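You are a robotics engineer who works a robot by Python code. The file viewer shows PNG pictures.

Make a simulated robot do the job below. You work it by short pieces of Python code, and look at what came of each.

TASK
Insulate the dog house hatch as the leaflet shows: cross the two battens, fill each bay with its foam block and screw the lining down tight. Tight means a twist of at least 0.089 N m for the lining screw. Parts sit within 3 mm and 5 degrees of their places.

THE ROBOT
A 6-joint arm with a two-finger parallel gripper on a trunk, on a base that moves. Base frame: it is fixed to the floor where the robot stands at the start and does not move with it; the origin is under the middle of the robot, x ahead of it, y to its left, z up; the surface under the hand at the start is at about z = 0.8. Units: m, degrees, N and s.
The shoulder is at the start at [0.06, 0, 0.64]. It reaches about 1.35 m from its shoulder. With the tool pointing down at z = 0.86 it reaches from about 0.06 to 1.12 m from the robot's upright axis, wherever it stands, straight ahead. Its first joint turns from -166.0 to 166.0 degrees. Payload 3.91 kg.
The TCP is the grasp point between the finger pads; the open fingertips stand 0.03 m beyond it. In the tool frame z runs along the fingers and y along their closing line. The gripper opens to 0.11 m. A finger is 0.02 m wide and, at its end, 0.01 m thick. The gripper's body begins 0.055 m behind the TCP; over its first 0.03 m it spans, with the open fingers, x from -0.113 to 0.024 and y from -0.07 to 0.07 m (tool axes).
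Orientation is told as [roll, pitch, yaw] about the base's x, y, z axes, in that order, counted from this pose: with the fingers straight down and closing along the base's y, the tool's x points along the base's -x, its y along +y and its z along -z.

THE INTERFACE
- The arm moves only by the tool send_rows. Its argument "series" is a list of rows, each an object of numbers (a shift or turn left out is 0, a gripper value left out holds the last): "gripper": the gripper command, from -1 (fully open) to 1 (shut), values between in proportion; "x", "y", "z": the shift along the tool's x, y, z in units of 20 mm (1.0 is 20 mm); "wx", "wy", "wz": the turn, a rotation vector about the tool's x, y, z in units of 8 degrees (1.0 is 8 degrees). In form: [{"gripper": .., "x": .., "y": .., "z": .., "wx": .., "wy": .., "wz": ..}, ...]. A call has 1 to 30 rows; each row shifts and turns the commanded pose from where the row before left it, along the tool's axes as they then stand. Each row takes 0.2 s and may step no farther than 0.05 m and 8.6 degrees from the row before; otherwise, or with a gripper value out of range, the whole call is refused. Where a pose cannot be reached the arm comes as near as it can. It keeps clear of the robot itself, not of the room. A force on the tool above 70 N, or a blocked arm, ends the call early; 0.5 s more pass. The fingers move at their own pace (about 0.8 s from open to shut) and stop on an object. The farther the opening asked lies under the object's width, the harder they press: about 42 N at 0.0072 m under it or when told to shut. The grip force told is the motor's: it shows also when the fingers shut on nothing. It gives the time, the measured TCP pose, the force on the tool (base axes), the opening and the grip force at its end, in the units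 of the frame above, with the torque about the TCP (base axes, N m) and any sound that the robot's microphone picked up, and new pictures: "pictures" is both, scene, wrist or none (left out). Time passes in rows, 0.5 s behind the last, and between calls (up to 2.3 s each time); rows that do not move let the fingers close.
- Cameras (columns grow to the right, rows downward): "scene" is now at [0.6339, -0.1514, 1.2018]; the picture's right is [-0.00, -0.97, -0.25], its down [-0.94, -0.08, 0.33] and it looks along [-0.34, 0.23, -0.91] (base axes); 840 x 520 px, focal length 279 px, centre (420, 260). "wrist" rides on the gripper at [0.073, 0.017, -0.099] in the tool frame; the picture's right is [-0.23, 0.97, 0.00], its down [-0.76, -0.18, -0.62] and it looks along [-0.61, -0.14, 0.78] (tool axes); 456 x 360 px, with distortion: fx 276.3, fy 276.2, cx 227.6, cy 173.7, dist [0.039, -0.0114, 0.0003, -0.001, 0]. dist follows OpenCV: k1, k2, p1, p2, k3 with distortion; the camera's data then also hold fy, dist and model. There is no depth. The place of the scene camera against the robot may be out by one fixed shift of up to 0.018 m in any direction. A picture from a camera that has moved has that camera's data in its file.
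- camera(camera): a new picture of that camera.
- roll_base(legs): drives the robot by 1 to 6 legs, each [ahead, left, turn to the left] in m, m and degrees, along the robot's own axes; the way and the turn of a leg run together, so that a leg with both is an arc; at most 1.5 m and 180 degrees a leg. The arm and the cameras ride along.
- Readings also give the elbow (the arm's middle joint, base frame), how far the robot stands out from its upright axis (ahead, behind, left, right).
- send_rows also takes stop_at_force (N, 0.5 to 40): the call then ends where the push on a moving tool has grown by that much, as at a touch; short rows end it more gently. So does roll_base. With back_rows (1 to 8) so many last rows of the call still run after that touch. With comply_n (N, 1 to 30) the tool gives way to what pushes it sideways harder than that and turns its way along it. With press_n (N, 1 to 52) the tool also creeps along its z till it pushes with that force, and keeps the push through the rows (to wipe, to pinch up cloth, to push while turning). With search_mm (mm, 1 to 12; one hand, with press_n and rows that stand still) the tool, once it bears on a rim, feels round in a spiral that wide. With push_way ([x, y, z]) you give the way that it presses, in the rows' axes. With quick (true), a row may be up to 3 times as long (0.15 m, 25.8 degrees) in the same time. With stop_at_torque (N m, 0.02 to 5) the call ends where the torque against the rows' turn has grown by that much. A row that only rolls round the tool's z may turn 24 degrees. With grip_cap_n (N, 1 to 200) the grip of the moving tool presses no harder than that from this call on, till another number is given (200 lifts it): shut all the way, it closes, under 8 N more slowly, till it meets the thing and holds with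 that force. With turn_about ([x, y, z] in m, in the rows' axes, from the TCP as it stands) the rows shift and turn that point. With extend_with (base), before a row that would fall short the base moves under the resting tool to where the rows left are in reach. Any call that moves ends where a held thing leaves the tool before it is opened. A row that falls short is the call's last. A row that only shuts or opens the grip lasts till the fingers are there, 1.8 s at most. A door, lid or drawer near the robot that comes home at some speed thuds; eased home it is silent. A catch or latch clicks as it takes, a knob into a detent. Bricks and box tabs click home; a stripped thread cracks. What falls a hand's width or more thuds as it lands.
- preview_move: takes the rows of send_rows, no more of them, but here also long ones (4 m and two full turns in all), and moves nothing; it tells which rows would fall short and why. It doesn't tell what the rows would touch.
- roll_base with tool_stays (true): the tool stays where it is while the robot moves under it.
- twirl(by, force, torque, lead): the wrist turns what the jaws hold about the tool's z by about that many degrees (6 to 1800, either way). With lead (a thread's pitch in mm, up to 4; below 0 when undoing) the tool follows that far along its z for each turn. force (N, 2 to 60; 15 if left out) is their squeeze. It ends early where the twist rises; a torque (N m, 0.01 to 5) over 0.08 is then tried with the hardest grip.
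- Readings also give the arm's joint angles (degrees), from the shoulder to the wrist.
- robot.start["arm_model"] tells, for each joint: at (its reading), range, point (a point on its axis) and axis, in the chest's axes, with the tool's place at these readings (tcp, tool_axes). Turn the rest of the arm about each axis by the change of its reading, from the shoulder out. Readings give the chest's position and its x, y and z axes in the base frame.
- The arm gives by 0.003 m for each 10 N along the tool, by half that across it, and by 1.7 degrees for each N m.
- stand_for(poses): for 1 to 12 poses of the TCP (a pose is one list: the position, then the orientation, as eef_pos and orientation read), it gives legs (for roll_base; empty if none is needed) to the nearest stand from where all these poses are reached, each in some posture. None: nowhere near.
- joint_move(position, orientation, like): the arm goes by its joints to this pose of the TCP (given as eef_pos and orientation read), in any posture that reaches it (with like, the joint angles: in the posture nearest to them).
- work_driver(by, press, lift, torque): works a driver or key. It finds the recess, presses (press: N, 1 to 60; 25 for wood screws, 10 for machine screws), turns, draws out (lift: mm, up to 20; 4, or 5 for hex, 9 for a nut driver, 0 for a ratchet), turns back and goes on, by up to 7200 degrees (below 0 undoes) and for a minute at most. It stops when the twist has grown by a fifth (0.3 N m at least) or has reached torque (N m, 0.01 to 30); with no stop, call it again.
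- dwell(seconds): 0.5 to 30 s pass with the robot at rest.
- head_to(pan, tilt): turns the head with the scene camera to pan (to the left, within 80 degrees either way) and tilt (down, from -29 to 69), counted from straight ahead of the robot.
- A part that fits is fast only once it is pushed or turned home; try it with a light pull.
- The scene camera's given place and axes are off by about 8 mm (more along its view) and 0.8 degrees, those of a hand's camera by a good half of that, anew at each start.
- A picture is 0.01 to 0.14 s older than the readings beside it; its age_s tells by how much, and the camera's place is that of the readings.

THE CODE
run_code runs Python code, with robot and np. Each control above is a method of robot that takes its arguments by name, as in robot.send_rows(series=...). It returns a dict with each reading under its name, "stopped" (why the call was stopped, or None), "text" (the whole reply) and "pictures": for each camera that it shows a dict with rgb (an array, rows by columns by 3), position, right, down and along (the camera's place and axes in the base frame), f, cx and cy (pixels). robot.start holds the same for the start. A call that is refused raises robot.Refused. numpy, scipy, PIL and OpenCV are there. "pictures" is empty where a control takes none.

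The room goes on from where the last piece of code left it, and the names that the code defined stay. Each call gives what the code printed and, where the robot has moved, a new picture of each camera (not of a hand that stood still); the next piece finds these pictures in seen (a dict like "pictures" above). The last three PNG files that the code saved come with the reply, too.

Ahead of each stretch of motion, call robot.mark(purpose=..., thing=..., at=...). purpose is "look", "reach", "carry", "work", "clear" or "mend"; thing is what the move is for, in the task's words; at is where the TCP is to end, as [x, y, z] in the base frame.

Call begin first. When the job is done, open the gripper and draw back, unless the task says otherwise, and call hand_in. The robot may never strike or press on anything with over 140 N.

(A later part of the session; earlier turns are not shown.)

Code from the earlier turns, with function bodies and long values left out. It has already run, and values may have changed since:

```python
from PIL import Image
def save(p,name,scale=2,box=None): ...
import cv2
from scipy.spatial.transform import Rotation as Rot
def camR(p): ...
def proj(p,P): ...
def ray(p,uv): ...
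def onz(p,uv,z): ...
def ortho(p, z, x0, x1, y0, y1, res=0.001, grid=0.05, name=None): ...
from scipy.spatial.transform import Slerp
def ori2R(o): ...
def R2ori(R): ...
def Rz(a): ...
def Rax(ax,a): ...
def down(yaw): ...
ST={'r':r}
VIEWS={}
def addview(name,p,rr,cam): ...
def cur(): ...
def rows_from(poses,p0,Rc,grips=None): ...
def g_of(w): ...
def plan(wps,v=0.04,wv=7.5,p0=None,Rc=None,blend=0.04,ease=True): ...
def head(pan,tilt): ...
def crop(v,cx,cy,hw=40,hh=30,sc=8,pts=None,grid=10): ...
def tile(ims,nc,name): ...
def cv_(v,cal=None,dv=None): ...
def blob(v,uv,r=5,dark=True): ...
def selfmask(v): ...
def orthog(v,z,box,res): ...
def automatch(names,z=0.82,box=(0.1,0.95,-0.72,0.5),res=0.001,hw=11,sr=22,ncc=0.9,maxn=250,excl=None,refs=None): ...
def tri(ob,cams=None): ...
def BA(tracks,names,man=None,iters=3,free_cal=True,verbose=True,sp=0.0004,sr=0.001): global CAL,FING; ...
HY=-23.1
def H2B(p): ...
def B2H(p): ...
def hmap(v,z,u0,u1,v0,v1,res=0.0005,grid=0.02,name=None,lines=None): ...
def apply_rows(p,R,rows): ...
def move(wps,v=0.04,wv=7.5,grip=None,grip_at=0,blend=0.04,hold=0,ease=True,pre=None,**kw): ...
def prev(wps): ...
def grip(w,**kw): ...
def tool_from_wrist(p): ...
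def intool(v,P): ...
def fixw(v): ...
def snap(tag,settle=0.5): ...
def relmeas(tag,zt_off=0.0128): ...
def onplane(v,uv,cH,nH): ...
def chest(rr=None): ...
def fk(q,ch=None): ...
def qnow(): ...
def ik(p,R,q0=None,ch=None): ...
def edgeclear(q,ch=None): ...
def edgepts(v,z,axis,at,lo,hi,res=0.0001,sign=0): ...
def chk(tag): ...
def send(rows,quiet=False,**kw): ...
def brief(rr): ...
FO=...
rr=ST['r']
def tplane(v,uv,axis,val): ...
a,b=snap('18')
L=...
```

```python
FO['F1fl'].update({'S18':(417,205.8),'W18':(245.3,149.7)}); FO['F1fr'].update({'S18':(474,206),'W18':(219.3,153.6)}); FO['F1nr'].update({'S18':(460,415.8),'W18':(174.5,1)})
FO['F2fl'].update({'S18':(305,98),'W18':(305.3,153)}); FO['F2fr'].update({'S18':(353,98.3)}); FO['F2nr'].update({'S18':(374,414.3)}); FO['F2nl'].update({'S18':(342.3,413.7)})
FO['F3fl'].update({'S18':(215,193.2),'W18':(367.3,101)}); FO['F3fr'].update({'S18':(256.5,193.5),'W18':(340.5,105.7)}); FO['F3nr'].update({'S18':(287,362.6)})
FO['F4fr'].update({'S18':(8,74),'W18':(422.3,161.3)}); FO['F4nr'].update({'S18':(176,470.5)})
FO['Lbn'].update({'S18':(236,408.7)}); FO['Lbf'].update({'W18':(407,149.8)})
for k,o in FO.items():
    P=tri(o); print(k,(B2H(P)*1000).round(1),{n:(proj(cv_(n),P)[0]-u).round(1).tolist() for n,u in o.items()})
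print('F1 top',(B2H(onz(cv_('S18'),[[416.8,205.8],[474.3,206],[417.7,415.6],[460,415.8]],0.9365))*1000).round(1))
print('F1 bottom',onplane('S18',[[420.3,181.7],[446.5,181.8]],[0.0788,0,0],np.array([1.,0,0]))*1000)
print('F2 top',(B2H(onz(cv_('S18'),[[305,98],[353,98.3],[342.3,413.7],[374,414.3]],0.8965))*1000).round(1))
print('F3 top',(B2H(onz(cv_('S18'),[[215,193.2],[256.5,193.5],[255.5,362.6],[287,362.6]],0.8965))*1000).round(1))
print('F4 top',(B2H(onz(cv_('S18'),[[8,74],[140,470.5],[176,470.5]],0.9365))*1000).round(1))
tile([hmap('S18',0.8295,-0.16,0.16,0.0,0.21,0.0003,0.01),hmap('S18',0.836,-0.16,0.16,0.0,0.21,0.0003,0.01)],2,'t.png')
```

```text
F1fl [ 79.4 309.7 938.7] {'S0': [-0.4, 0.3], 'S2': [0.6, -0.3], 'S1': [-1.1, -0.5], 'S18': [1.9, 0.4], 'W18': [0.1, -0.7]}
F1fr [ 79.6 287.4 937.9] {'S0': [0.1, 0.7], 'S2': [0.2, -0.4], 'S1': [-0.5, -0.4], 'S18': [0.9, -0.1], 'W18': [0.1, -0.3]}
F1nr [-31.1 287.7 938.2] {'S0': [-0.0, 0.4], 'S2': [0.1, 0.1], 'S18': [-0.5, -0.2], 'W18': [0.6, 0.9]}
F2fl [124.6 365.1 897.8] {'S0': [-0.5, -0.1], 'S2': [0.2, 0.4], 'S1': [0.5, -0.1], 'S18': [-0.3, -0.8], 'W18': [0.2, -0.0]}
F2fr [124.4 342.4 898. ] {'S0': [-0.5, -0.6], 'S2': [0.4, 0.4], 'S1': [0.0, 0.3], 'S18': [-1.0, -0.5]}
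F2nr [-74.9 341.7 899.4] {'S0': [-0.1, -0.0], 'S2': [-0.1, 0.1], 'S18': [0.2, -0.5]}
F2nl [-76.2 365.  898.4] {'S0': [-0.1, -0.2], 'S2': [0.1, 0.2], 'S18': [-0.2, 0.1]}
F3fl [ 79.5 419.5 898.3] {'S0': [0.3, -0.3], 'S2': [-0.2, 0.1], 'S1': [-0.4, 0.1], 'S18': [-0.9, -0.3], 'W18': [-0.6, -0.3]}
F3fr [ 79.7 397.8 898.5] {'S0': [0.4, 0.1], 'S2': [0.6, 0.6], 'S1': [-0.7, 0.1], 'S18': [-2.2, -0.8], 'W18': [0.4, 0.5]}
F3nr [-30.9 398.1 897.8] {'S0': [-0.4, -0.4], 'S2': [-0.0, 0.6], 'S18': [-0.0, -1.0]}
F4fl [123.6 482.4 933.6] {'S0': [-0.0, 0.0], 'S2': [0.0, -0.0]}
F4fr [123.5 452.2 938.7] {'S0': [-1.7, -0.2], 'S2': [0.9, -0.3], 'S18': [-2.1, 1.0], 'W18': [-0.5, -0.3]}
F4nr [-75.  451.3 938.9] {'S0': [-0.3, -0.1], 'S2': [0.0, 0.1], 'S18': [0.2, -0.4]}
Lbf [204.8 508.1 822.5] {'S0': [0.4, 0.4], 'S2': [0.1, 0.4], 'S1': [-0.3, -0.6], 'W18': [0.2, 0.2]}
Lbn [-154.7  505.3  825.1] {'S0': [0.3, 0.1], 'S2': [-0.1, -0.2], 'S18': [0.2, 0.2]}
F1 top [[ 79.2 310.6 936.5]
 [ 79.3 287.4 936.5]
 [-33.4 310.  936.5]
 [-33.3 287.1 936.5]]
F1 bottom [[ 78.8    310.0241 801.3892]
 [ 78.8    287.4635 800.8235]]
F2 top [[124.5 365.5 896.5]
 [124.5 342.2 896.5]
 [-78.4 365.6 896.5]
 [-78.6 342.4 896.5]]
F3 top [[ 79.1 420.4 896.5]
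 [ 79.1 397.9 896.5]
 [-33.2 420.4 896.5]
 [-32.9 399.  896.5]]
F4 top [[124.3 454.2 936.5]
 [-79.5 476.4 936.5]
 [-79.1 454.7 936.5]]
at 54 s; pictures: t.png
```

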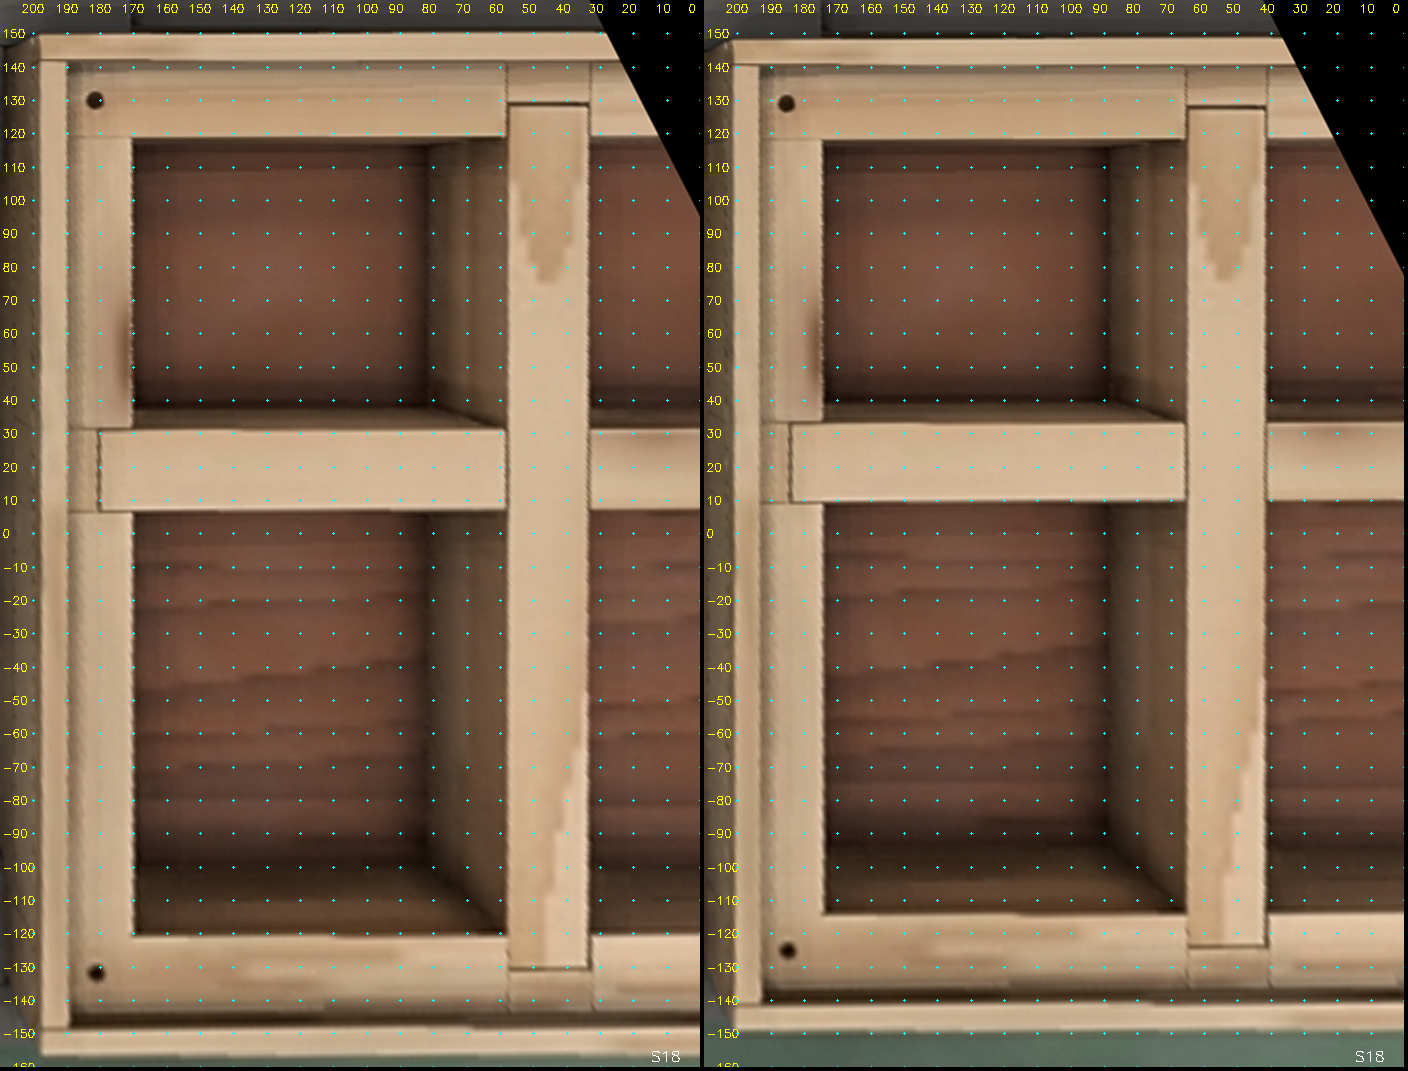

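```python
def Hrot(R): return Rz(HY)@R
def lean(th,az=0.0,up=1):
    """tool z along H-azimuth az, th deg below level; +y finger up if up=1"""
    c,s_=np.cos(np.radians(th)),np.sin(np.radians(th))
    z=np.array([c,0,-s_]); y=up*np.array([s_,0,c]); x=np.cross(y,z)
    return Rz(HY+az)@np.array([x,y,z]).T
def boxpts(lo,hi,d=0.012):
    ax=[np.linspace(a,b,max(2,int(np.ceil((b-a)/d))+1)) for a,b in zip(lo,hi)]
    G=np.stack(np.meshgrid(*ax,indexing='ij'),-1).reshape(-1,3)
    return G[(np.isclose(G,lo)|np.isclose(G,hi)).any(1)]
def handpts(w):
    h=w/2; P={}
    P['finger']=np.vstack([boxpts([-.01,sg*h if sg>0 else -h-.01,0.002],[.01,h+.01 if sg>0 else -h,.03],0.005) for sg in(1,-1)]+[boxpts([-.011,h if sg>0 else -h-.0145,-.055],[.011,h+.0145 if sg>0 else -h,.002],0.006) for sg in(1,-1)])
    P['palm']=boxpts([-.03,-.07,-.14],[.03,.07,-.055])
    P['head']=boxpts([-.12,-.06,-.17],[-.03,.06,-.055])
    P['wcam']=boxpts([.03,-.02,-.135],[.10,.05,-.08])
    P['wrist']=boxpts([-.055,-.055,-.26],[.055,.055,-.14],0.02)
    return P
ENV={'table':([-0.207,-0.46,0.74],[0.51,0.56,0.7997]),'jig':([-0.167,-0.217,0.79],[0.167,0.217,0.815]),
'rimN':([-0.15,-0.2,0.8],[-0.141,0.2,0.836]),'rimF':([0.141,-0.2,0.8],[0.15,0.2,0.836]),'rimL':([-0.15,0.191,0.8],[0.15,0.2,0.836]),'rimR':([-0.15,-0.2,0.8],[0.15,-0.191,0.836]),
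'ledN':([-0.141,-0.191,0.8],[-0.1195,0.191,0.8297]),'ledF':([0.1195,-0.191,0.8],[0.141,0.191,0.8297]),'ledL':([-0.141,0.1698,0.8],[0.141,0.191,0.8297]),'ledR':([-0.141,-0.191,0.8],[0.141,-0.1692,0.8297]),
'long':([0.0077,-0.18,0.8],[0.0317,0.18,0.8297]),'short':([-0.13,0.0333,0.8],[0.13,0.0573,0.8297]),
'rack':([-0.025,0.27,0.8],[0.075,0.53,0.85]),
'F1':([-0.0311,0.2872,0.813],[0.0795,0.3102,0.9383]),'F2':([-0.0757,0.3422,0.813],[0.1245,0.3652,0.8983]),'F3':([-0.031,0.3972,0.813],[0.0795,0.4202,0.8983]),'F4':([-0.0757,0.4522,0.813],[0.1245,0.4752,0.9383]),
'lining':([-0.166,0.5065,0.813],[0.215,0.5125,1.095]),
'leaf1':([0.205,-0.095,0.8],[0.41,0.10,0.9]),'leaf2':([0.23,-0.095,0.9],[0.41,0.10,1.0]),'leaf3':([0.26,-0.095,1.0],[0.41,0.1,1.1]),'leaf4':([0.235,0.10,0.8],[0.45,0.35,0.95]),'leaf5':([0.275,0.10,0.95],[0.45,0.35,1.1]),
'screws':([-0.17,-0.39,0.8],[-0.07,-0.29,0.85]),'neigh':([-0.2,-0.9,0.75],[0.25,-0.46,1.1])}
ENV['jig']=([-0.167,-0.217,0.79],[-0.15,0.217,0.815])
def clear(p,R,w,extra=None,skip=()):
    P=handpts(w)
    if extra is not None: P['held']=extra
    out=[]
    for k,Q in P.items():
        Q=B2H(p+Q@R.T)
        for e,(lo,hi) in ENV.items():
            if e in skip or (k,e) in skip: continue
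            d=np.maximum(np.array(lo)-Q,Q-np.array(hi)); sd=np.linalg.norm(np.maximum(d,0),axis=1)+np.minimum(d.max(1),0)
            out.append((round(float(sd.min())*1000,1),k,e))
    return sorted(out)
def sim(wps,w,extra=None,skip=(),ch=None,q0=None,start=None,show=True,**kw):
    p0,Rc=start or ST['cmd']; poses,par=plan(wps,p0=p0,Rc=Rc,**kw); q=qnow() if q0 is None else q0
    q,_=ik(p0,Rc,q,ch); worst={}; mj=0; Q=[]
    for (p,R),t in zip(poses,par):
        q2,e=ik(p,R,q,ch); mj=max(mj,np.abs(q2-q).max()); q=q2; Q.append(q)
        if e>1: print('  IK fail at',round(t,2),q.round(0),round(e,1))
        for d,k,en in clear(p,R,w,extra,skip)[:6]:
            if d<worst.get((k,en),(99,))[0]: worst[(k,en)]=(d,round(float(t),2))
    Q=np.array(Q)
    if show: print('rows',len(poses),'max joint step',mj.round(1),'q end',q.round(0),'min|q5|',np.abs(Q[:,4]).min().round(0),'edge',round(min(edgeclear(x,ch) for x in Q),3),sorted((v,k) for k,v in worst.items() if v[0]<25)[:7])
    return q
T_=0.023
def place_pose(Lb,ufb,vc,zfb,th,gd=0.015):
    """TCP pose with the block's far-bottom edge at (ufb,zfb)"""
    R=lean(th); e=np.array([0,-T_/2,0.03-gd+Lb]); return H2B([ufb,vc,zfb])-R@e,R
CH=(H2B([-0.65,0.38,0.6393]),np.eye(3))
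for nm,gv,top,Lb,Wb,uf,vc,th in (('F1',0.2987,0.9383,0.1255,0.1106,0.0077,0.1136,25),('F2',0.3537,0.8983,0.0855,0.2004,0.1195,-0.068,32),('F3',0.4087,0.8983,0.0855,0.1106,0.1195,0.1136,32)):
    G=H2B([0.0243,gv,top+0.015]); held=boxpts([-Wb/2,-T_/2,0.015],[Wb/2,T_/2,0.015+Lb])
    q0,_=ik(G,down(HY),np.array([20,10,100,0,70,0.]),CH)
    Pp,Rp=place_pose(Lb,uf-0.014,vc,0.842,th); Pe,_=place_pose(Lb,uf-0.001-T_*np.sin(np.radians(th)),vc,0.806,th)
    mid=Slerp([0,1],Rot.from_matrix([down(HY),Rp]))(0.2).as_matrix()
    sk=[('held','rack'),'F1']+(['F2'] if nm>'F1' else [])+(['F3'] if nm>'F2' else [])
    print(nm,q0.round(0),B2H(Pe).round(3)); sim([(G+[0,0,0.07],down(HY)),(H2B([0.0,0.21,top+0.09]),mid),(Pp,Rp),(Pe,Rp)],T_,held,sk,CH,q0,(G,down(HY)))
for nm,p,R,g in (('lining pick',H2B([0.024,0.5095,1.16]),down(HY),[20,10,60,0,70,0]),('lining place',H2B([-0.15,0,0.877]),lean(9),[60,0,130,-60,-70,100]),('F4 front',H2B([-0.122,0.4637,0.91]),Hrot(np.array([[0,0,-1],[0,1,0],[1,0,0.]]).T),[20,0,130,0,-70,0]),('hFR',H2B([0.13,-0.18,0.87]),down(HY),[60,30,60,0,70,0]),('screws',H2B([-0.12,-0.34,0.87]),down(HY),[60,30,60,0,70,0])):
    q,e=ik(p,R,np.array(g,float),CH); print(nm,q.round(0),round(e,2),round(edgeclear(q,CH),3))
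print(CH[0]-chest()[0])
```

```text
F1 [30.  9. 93. -0. 79. -7.] [-0.125  0.114  0.876]
rows 19 max joint step 10.9 q end [ 61.  -9. 133.  95.  34. -25.] min|q5| 34.0 edge 0.193 [((0.9, 3.63), ('held', 'ledL')), ((1.0, 3.63), ('held', 'short')), ((1.0, 4.0), ('held', 'long')), ((4.9, 2.82), ('held', 'rimL')), ((6.3, 4.0), ('held', 'table')), ((16.6, 4.0), ('finger', 'rimN')), ((17.8, 4.0), ('finger', 'ledN'))]
F2 [25.  9. 97. -0. 75. -2.] [ 0.027 -0.068  0.869]
rows 19 max joint step 7.3 q end [ 65.  13. 107.  75.  35.  -7.] min|q5| 35.0 edge 0.178 [((1.0, 3.62), ('held', 'ledR')), ((1.0, 4.0), ('held', 'ledF')), ((1.1, 3.62), ('held', 'short')), ((6.3, 4.0), ('held', 'table')), ((7.6, 2.62), ('held', 'long')), ((9.3, 2.36), ('held', 'rimL')), ((9.5, 4.0), ('finger', 'long'))]
F3 [21.  9. 97. -0. 75.  2.] [0.027 0.114 0.869]
rows 20 max joint step 11.4 q end [ 51.   4. 119.  83.  23.  -8.] min|q5| 23.0 edge 0.178 [((0.9, 3.61), ('held', 'ledL')), ((1.0, 3.61), ('held', 'short')), ((1.0, 4.0), ('held', 'ledF')), ((6.3, 4.0), ('held', 'table')), ((6.6, 2.8), ('held', 'rimL')), ((9.5, 4.0), ('finger', 'long')), ((17.5, 0.31), ('finger', 'F4'))]
lining pick [ 12.  11.  68.   0. 101.  11.] 0.0 0.386
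lining place [ 75.  -1. 132. -70. -56. 136.] 0.0 0.182
F4 front [  9. -16. 145.  22. -42. -17.] 0.0 0.163
hFR [ 59.  40.  55.  -0.  86. -36.] 0.0 0.252
screws [ 77.  31.  68.  -0.  80. -53.] 0.0 0.275
[0.044  0.5296 0.    ]
at 54 s; pictures: none, as the robot has not moved
```

```python
robot.mark(purpose="reach",thing="foam block 1",at=H2B([0.0242,0.2987,0.953]).round(4).tolist())
rr=robot.roll_base(legs=[[0.044,0.53,0]],tool_stays=True); ST['r']=rr; brief(rr); print(rr['robot x, y, heading'],B2H(rr['chest position']),rr['chest axes'])
ST['cmd']=cur()
a,b=snap('19')
print('F1 top',(B2H(onz(cv_('S19'),[[416.8,205.8],[474.3,206],[417.7,415.6],[460,415.8]],0.9383))*1000).round(1))
tile([hmap('S19',0.9383,-0.05,0.1,0.27,0.33,0.0002,0.01),hmap('W19',0.9383,-0.05,0.1,0.27,0.33,0.0002,0.01),hmap('S19',0.8297,0.0,0.15,0.1,0.21,0.0002,0.01)],3,'t.png')
```

```text
t 64.8 F [0.1, -0.3, 0.6] T [0.04, 0.01, -0.01] w 0.0459 ff 0.0 q [29.9, 7.2, 0.0, 85.8, 0.0, 86.5, -7.1]
[-0.0502, 0.5354, -0.8] [-0.6469  0.3831  0.6403] [[0.9999, -0.013, -0.0046], [0.013, 0.9999, 0.0028], [0.0045, -0.0028, 1.0]]
snap 19 H [  20.7  295.  1030.4] ori(H) [ 0.  -0.1 -0.3] meas-cmd [0.1 0.  0. ] [0. 0. 0.] Fm(H) [0.19 0.07 0.15] w 0.0459
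F1 top [[ 80.9 304.2 938.3]
 [ 80.7 281.5 938.3]
 [-29.8 305.1 938.3]
 [-29.9 282.6 938.3]]
at 65 s; pictures: scene, wrist, t.png
```

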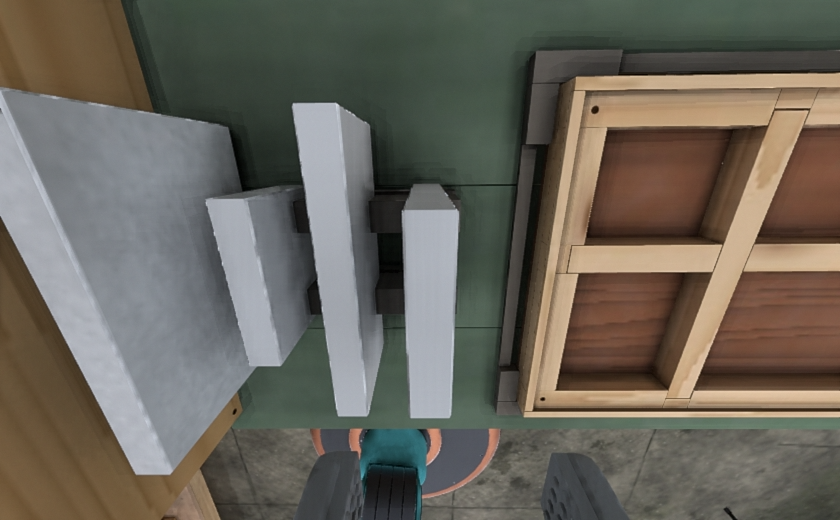

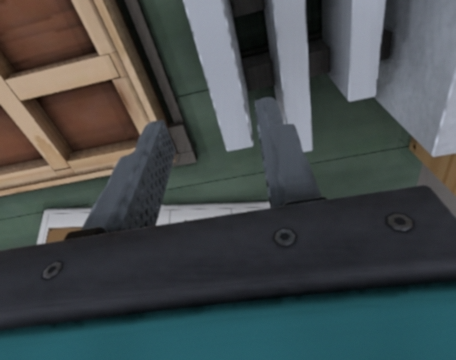

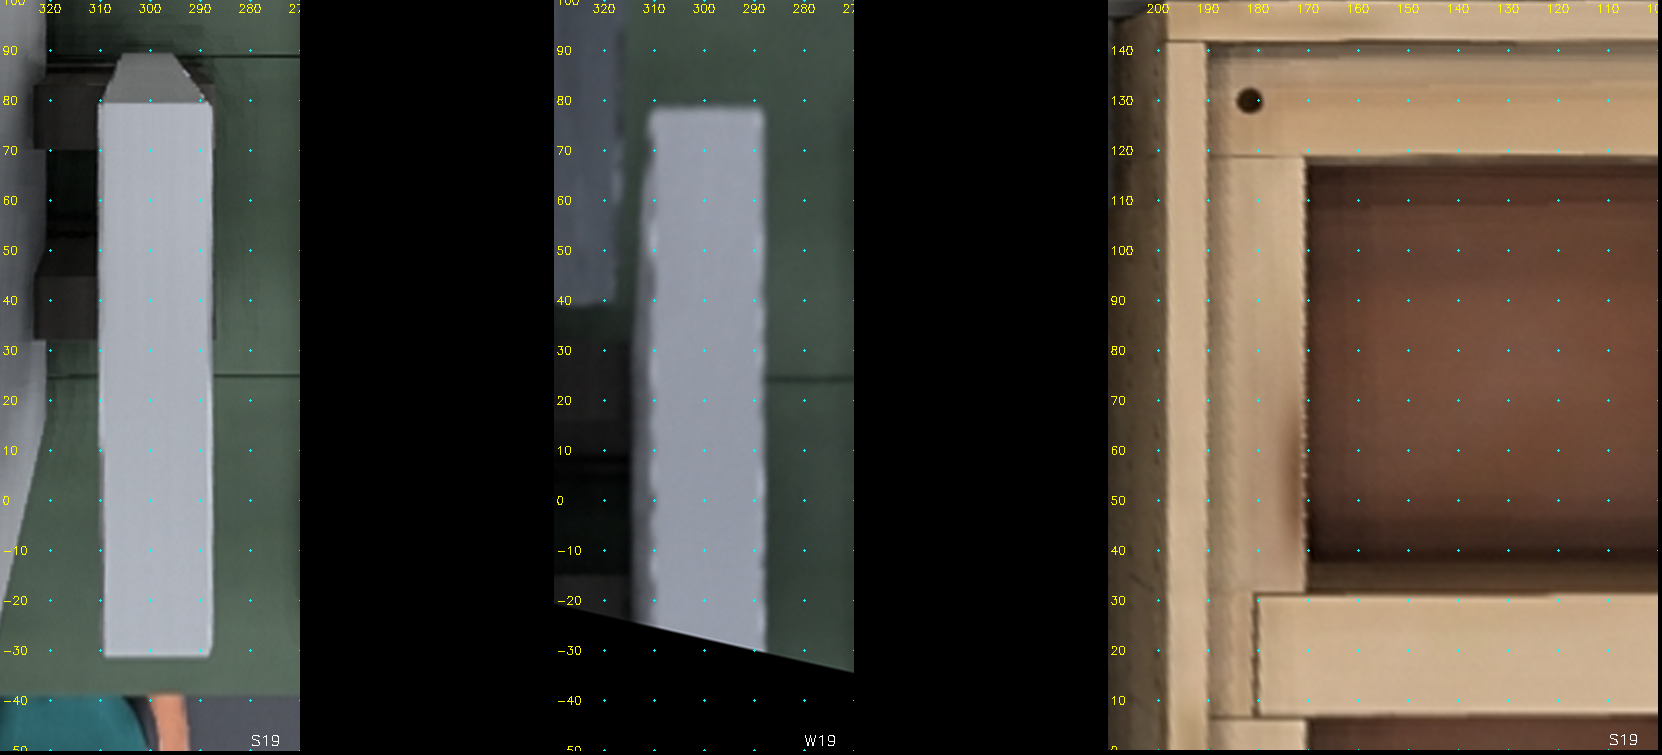

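```python
move([(H2B([0.0242,0.2987,0.985]),down(HY)),(H2B([0.0242,0.2987,0.9533]),down(HY))],v=0.03,blend=0.02)
a,b=snap('20')
tile([hmap('S20',0.9383,0.0,0.1,0.27,0.33,0.0002,0.01),hmap('W20',0.9383,-0.05,0.1,0.27,0.33,0.0002,0.01)],3,'t.png')
```

```text
t 67.3 F [0.5, -0.5, -0.5] T [-0.02, -0.03, 0.02] w 0.0459 ff 0.0 q [29.3, 7.9, 0.0, 92.8, 0.0, 78.9, -7.0]
   rows 4 H [ 25.8 301.7 955.9] err mm(H) [1.6 3.  2.6] deg(H) [ 0.  -0.1 -0. ] F(H) [ 0.7 -0.3 -0.5]
snap 20 H [ 26.1 301.5 955.7] ori(H) [-0.  -0.1 -0. ] meas-cmd [1.9 2.8 2.4] [-0.  -0.1  0. ] Fm(H) [-0.15 -0.95  0.53] w 0.0459
at 68 s; pictures: scene, wrist, t.png
```

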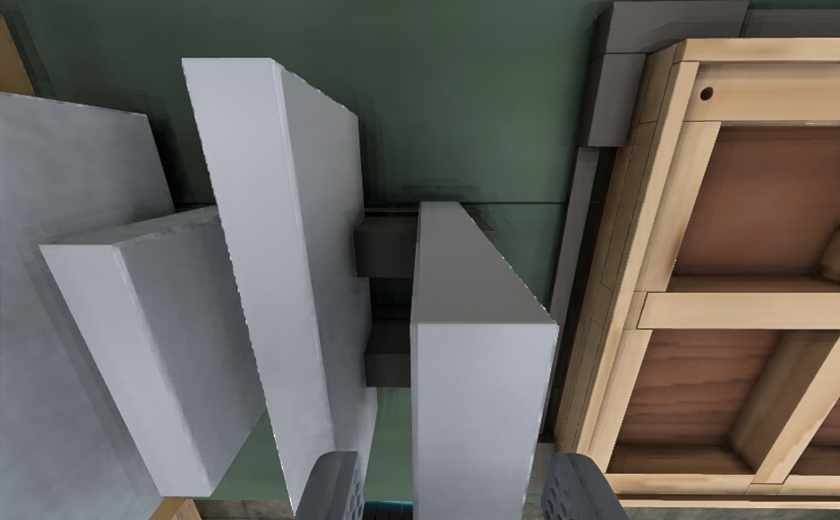

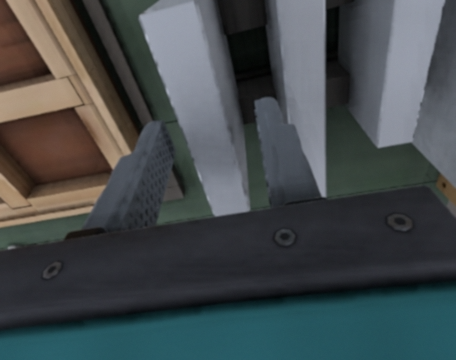

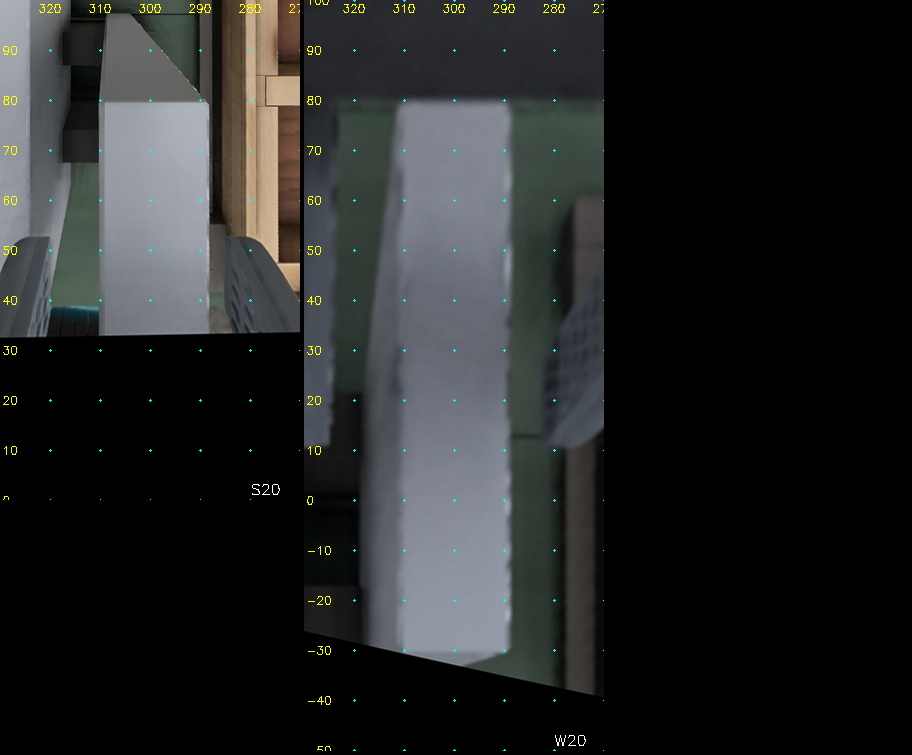

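```python
ST['cmd']=(ST['cmd'][0]+Rz(HY)@np.array([0.0019,0.0028,0.0018]),ST['cmd'][1])
move([(H2B([0.0246,0.2990,0.9527]),down(HY))],grip=0.034,hold=1)
rr=send([{'gripper':1.0}],grip_cap_n=12)
a,b=snap('21')
tile([hmap('S21',0.9383,0.0,0.1,0.27,0.33,0.0002,0.01),hmap('W21',0.9383,-0.05,0.1,0.27,0.33,0.0002,0.01)],3,'t.png')
```

```text
t 68.4 F [0.0, -0.2, 0.2] T [0.0, -0.01, 0.0] w 0.034 ff 0.1 q [29.6, 7.8, 0.0, 93.2, 0.1, 78.7, -7.3]
   rows 2 H [ 23.3 297.5 953.2] err mm(H) [-1.3 -1.5  0.5] deg(H) [ 0.1 -0.1  0. ] F(H) [ 0.1 -0.2  0.2]
t 69.6 F [0.0, 0.3, 0.6] T [0.03, 0.03, 0.03] w 0.0223 ff 12.1 q [29.7, 7.7, 0.0, 93.3, 0.2, 78.5, -7.5]
   > mean force: [-0.11, 0.0, 0.33]
snap 21 H [ 22.5 296.8 954.4] ori(H) [ 0.2 -0.1  0.2] meas-cmd [-2.1 -2.2  1.7] [ 0.2 -0.1  0.2] Fm(H) [-0.24  0.23  0.89] w 0.0222
at 70 s; pictures: scene, wrist, t.png
```

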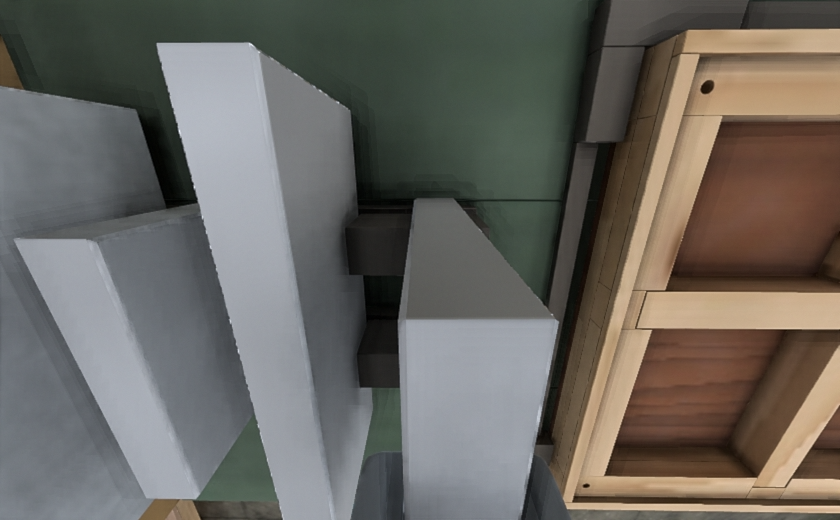

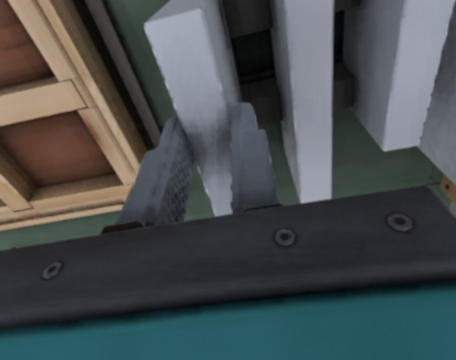

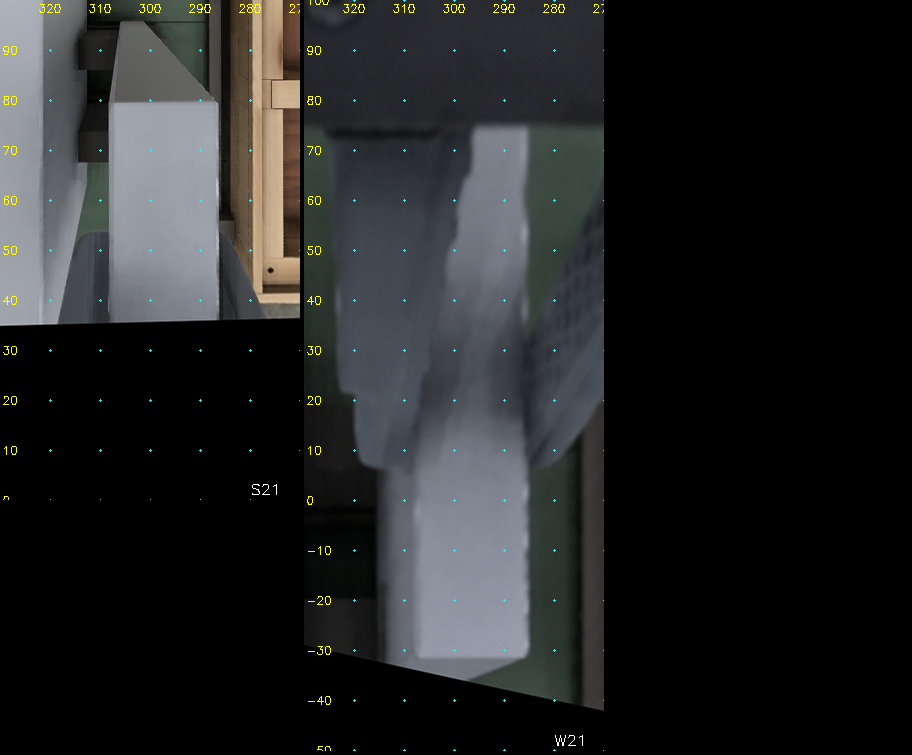

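```python
ST['cmd']=(ST['cmd'][0]-Rz(HY)@np.array([0.001,0.001,-0.001]),ST['cmd'][1])
T_=0.0225
BL=dict(L=0.1255,W=0.1106,z0=0.0161,x0=-0.0017)
def bpose(ufb,vc,zfb,th,az=0):
    R=lean(th,az); e=np.array([BL['x0'],-T_/2,BL['z0']+BL['L']]); return H2B([ufb,vc,zfb])-R@e,R
def heldpts(): return boxpts([BL['x0']-BL['W']/2,-T_/2,BL['z0']],[BL['x0']+BL['W']/2,T_/2,BL['z0']+BL['L']])
p0,Rc=ST['cmd']; Pp,Rp=bpose(-0.005,0.1136,0.838,25)
sl=Slerp([0,1],Rot.from_matrix([Rc,Rp]))
W=[(p0+[0,0,0.07],Rc),(H2B([0.0,0.21,1.02]),sl(0.25).as_matrix()),(Pp+[0,0,0.025]+Rz(HY)@[0.015,0.005,0],sl(0.9).as_matrix()),(Pp,Rp)]
del ENV['F1']
sim(W,T_,heldpts(),[('held','rack')])
robot.mark(purpose="carry",thing="foam block 1",at=bpose(-0.003,0.1136,0.806,25)[0].round(4).tolist())
move(W)
a,b=snap('22'); print(ST['r']['stands out'])
save(a,'s.png',1.5); save(b,'w.png',2.5)
```

```text
rows 18 max joint step 9.2 q end [ 61. -11. 131.  89.  35. -18.] min|q5| 35.0 edge 0.222 [((8.3, 4.0), ('held', 'ledL')), ((8.4, 4.0), ('held', 'short')), ((10.8, 2.93), ('held', 'rimL')), ((15.2, 4.0), ('held', 'long'))]
t 74.2 F [0.6, -0.3, -0.4] T [0.0, 0.01, 0.0] w 0.0222 ff 11.6 q [61.3, -11.4, 0.0, 131.6, 89.7, 34.7, -18.2]
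   rows 18 H [-128.9  115.2  906.9] err mm(H) [-0.3 -0.1 -1.1] deg(H) [-0.  -0.2 -0.2] F(H) [ 0.7 -0.  -0.4]
snap 22 H [-128.9  115.3  906.7] ori(H) [ 65.1   0.  -90.2] meas-cmd [-0.3 -0.  -1.3] [-0.  -0.1 -0.2] Fm(H) [0.23 0.25 0.12] w 0.0222
[0.476, 0.305, 0.305, 0.527]
at 75 s; pictures: scene, wrist, s.png, w.png
```

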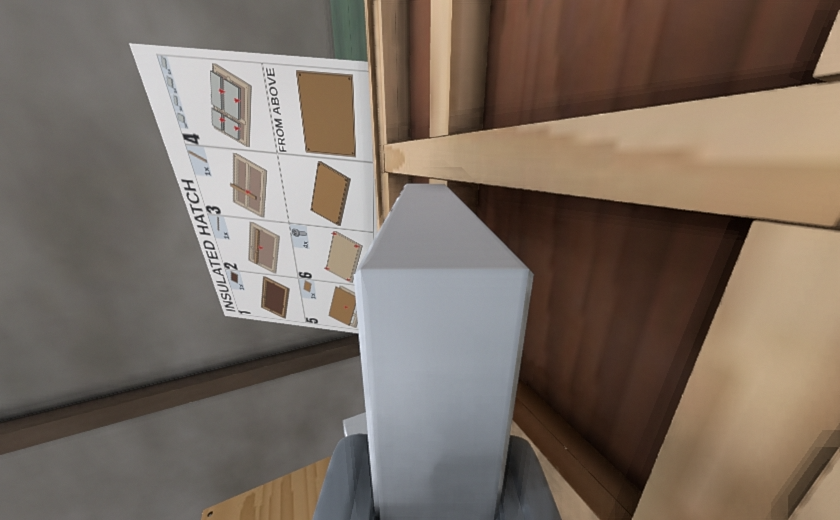

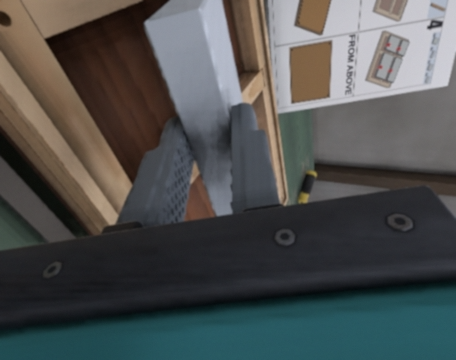

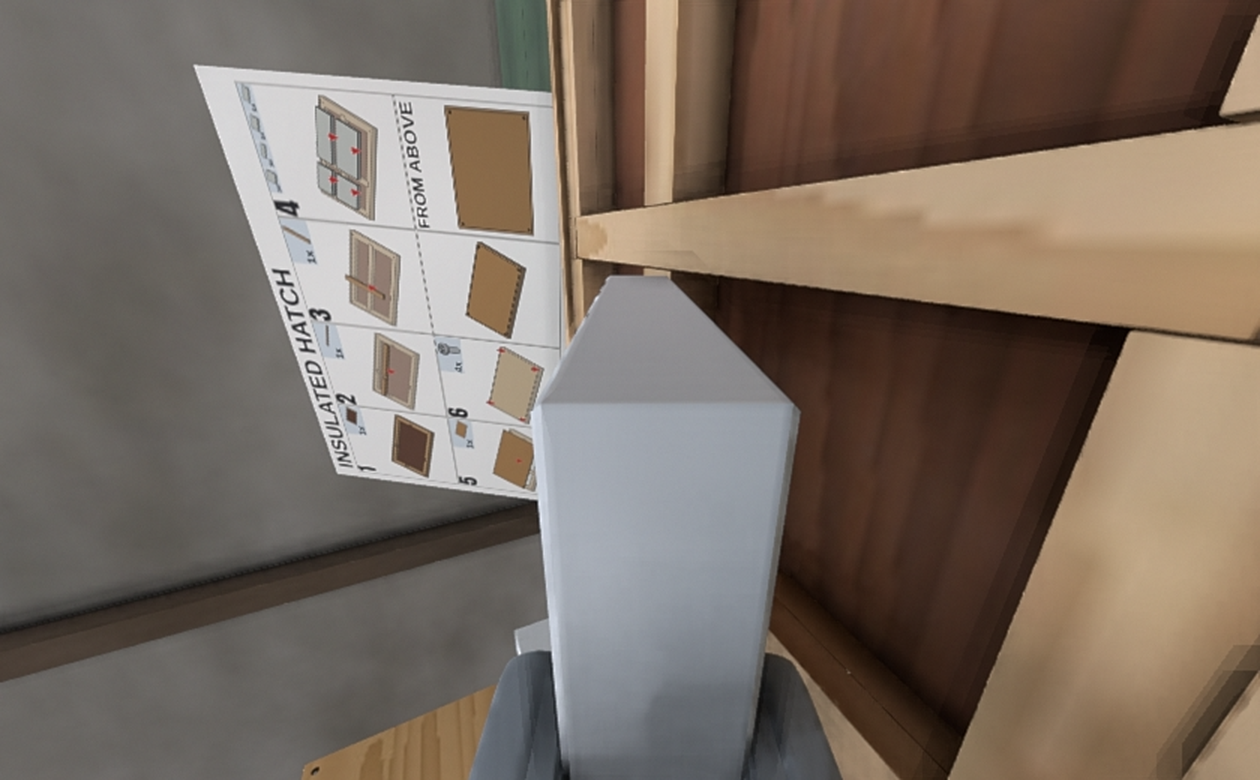

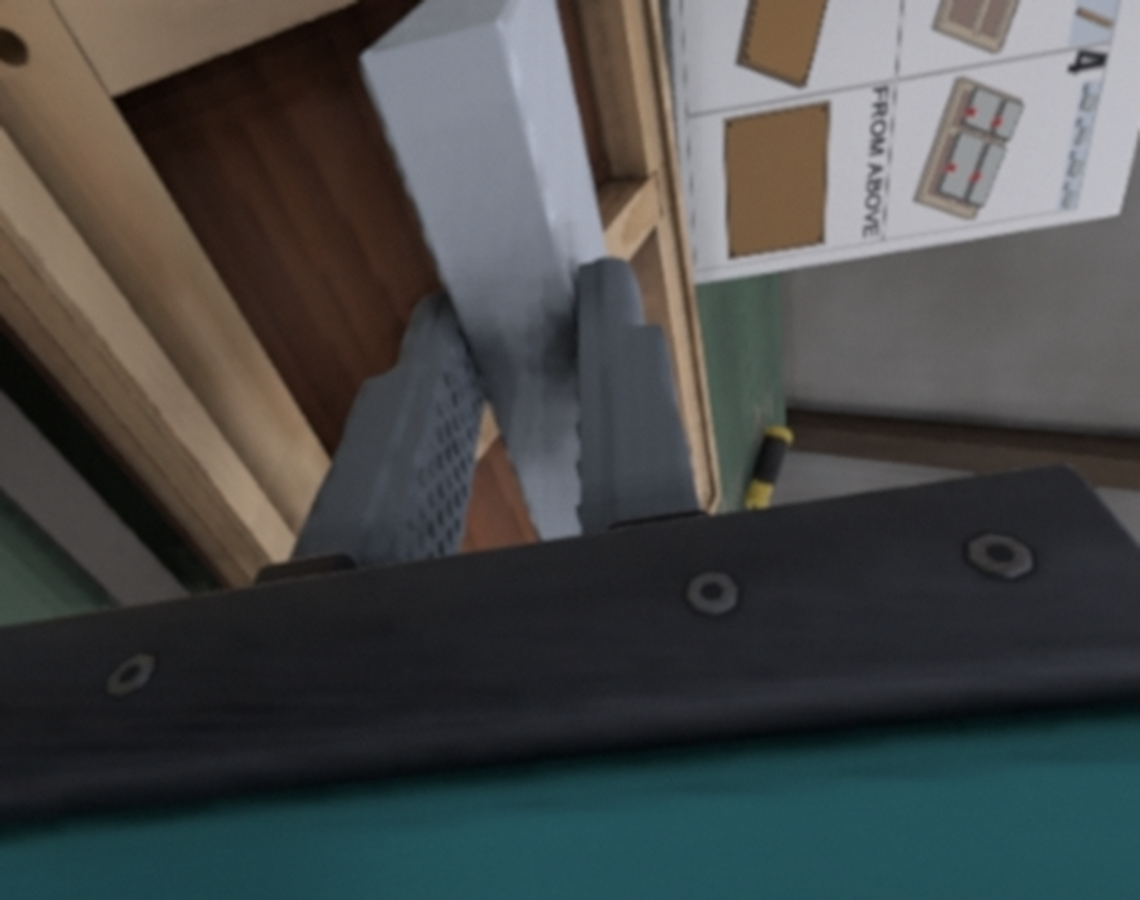

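```python
def rectH(u0,u1,v0,v1,z): return H2B([[u0,v0,z],[u1,v0,z],[u1,v1,z],[u0,v1,z],[u0,v0,z]])
ZL=0.8297
def frame_lines():
    L=[rectH(-0.1195,0.0077,0.0573,0.1698,ZL),rectH(0.0317,0.1195,0.0573,0.1698,ZL),rectH(-0.1195,0.0077,-0.1692,0.0333,ZL),rectH(0.0317,0.1195,-0.1692,0.0333,ZL),rectH(-0.1412,0.1412,-0.191,0.1916,0.836)]
    for a in(-1,1):
        for b in(-1,1): L.append(H2B([[a*0.1305+0.0025*np.cos(t),b*0.1806+0.0003+0.0025*np.sin(t),ZL] for t in np.linspace(0,6.29,13)]))
    return L
def box_lines(p,R,lo,hi):
    C=[np.array([x,y,z]) for x in(lo[0],hi[0]) for y in(lo[1],hi[1]) for z in(lo[2],hi[2])]
    return [p+np.array([C[i],C[j]])@R.T for i in range(8) for j in range(i+1,8) if bin(i^j).count('1')==1]
def held_lines(v):
    V=VIEWS[v]; return box_lines(V['tp'],V['tR'],[BL['x0']-BL['W']/2,-T_/2,BL['z0']],[BL['x0']+BL['W']/2,T_/2,BL['z0']+BL['L']])
def overlay(v,groups,sc=2,box=None):
    c=cv_(v); H_,W_=c['rgb'].shape[:2]; x0,y0,x1,y1=box or (0,0,W_,H_)
    im=crop(v,(x0+x1)/2,(y0+y1)/2,(x1-x0)//2,(y1-y0)//2,sc,grid=50 if sc<4 else 10)
    for lines,col in groups:
        for Ln in lines:
            P=np.vstack([np.linspace(Ln[i],Ln[i+1],30) for i in range(len(Ln)-1)]); q=(P-c['position'])@camR(c).T
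            ok=(q[:,2]>0.005)&(np.hypot(q[:,0],q[:,1])<q[:,2]*(1.3 if 'dist' in c else 3)); uv=((proj(c,P)-[x0,y0])*sc+(sc-1)/2)
            for i in range(len(P)-1):
                if ok[i] and ok[i+1]: cv2.line(im,tuple((uv[i]*16).astype(int).tolist()),tuple((uv[i+1]*16).astype(int).tolist()),col,1,cv2.LINE_AA,4)
    return im
Image.fromarray(overlay('S22',[(frame_lines(),(255,0,0)),(held_lines('S22'),(0,200,0))],3,(300,40,840,520))).save('s.png')
Image.fromarray(overlay('W22',[(frame_lines(),(255,0,0)),(held_lines('W22'),(0,200,0))],4,(0,0,320,240))).save('w.png')
```

```text
at 75 s; pictures: s.png, w.png
```

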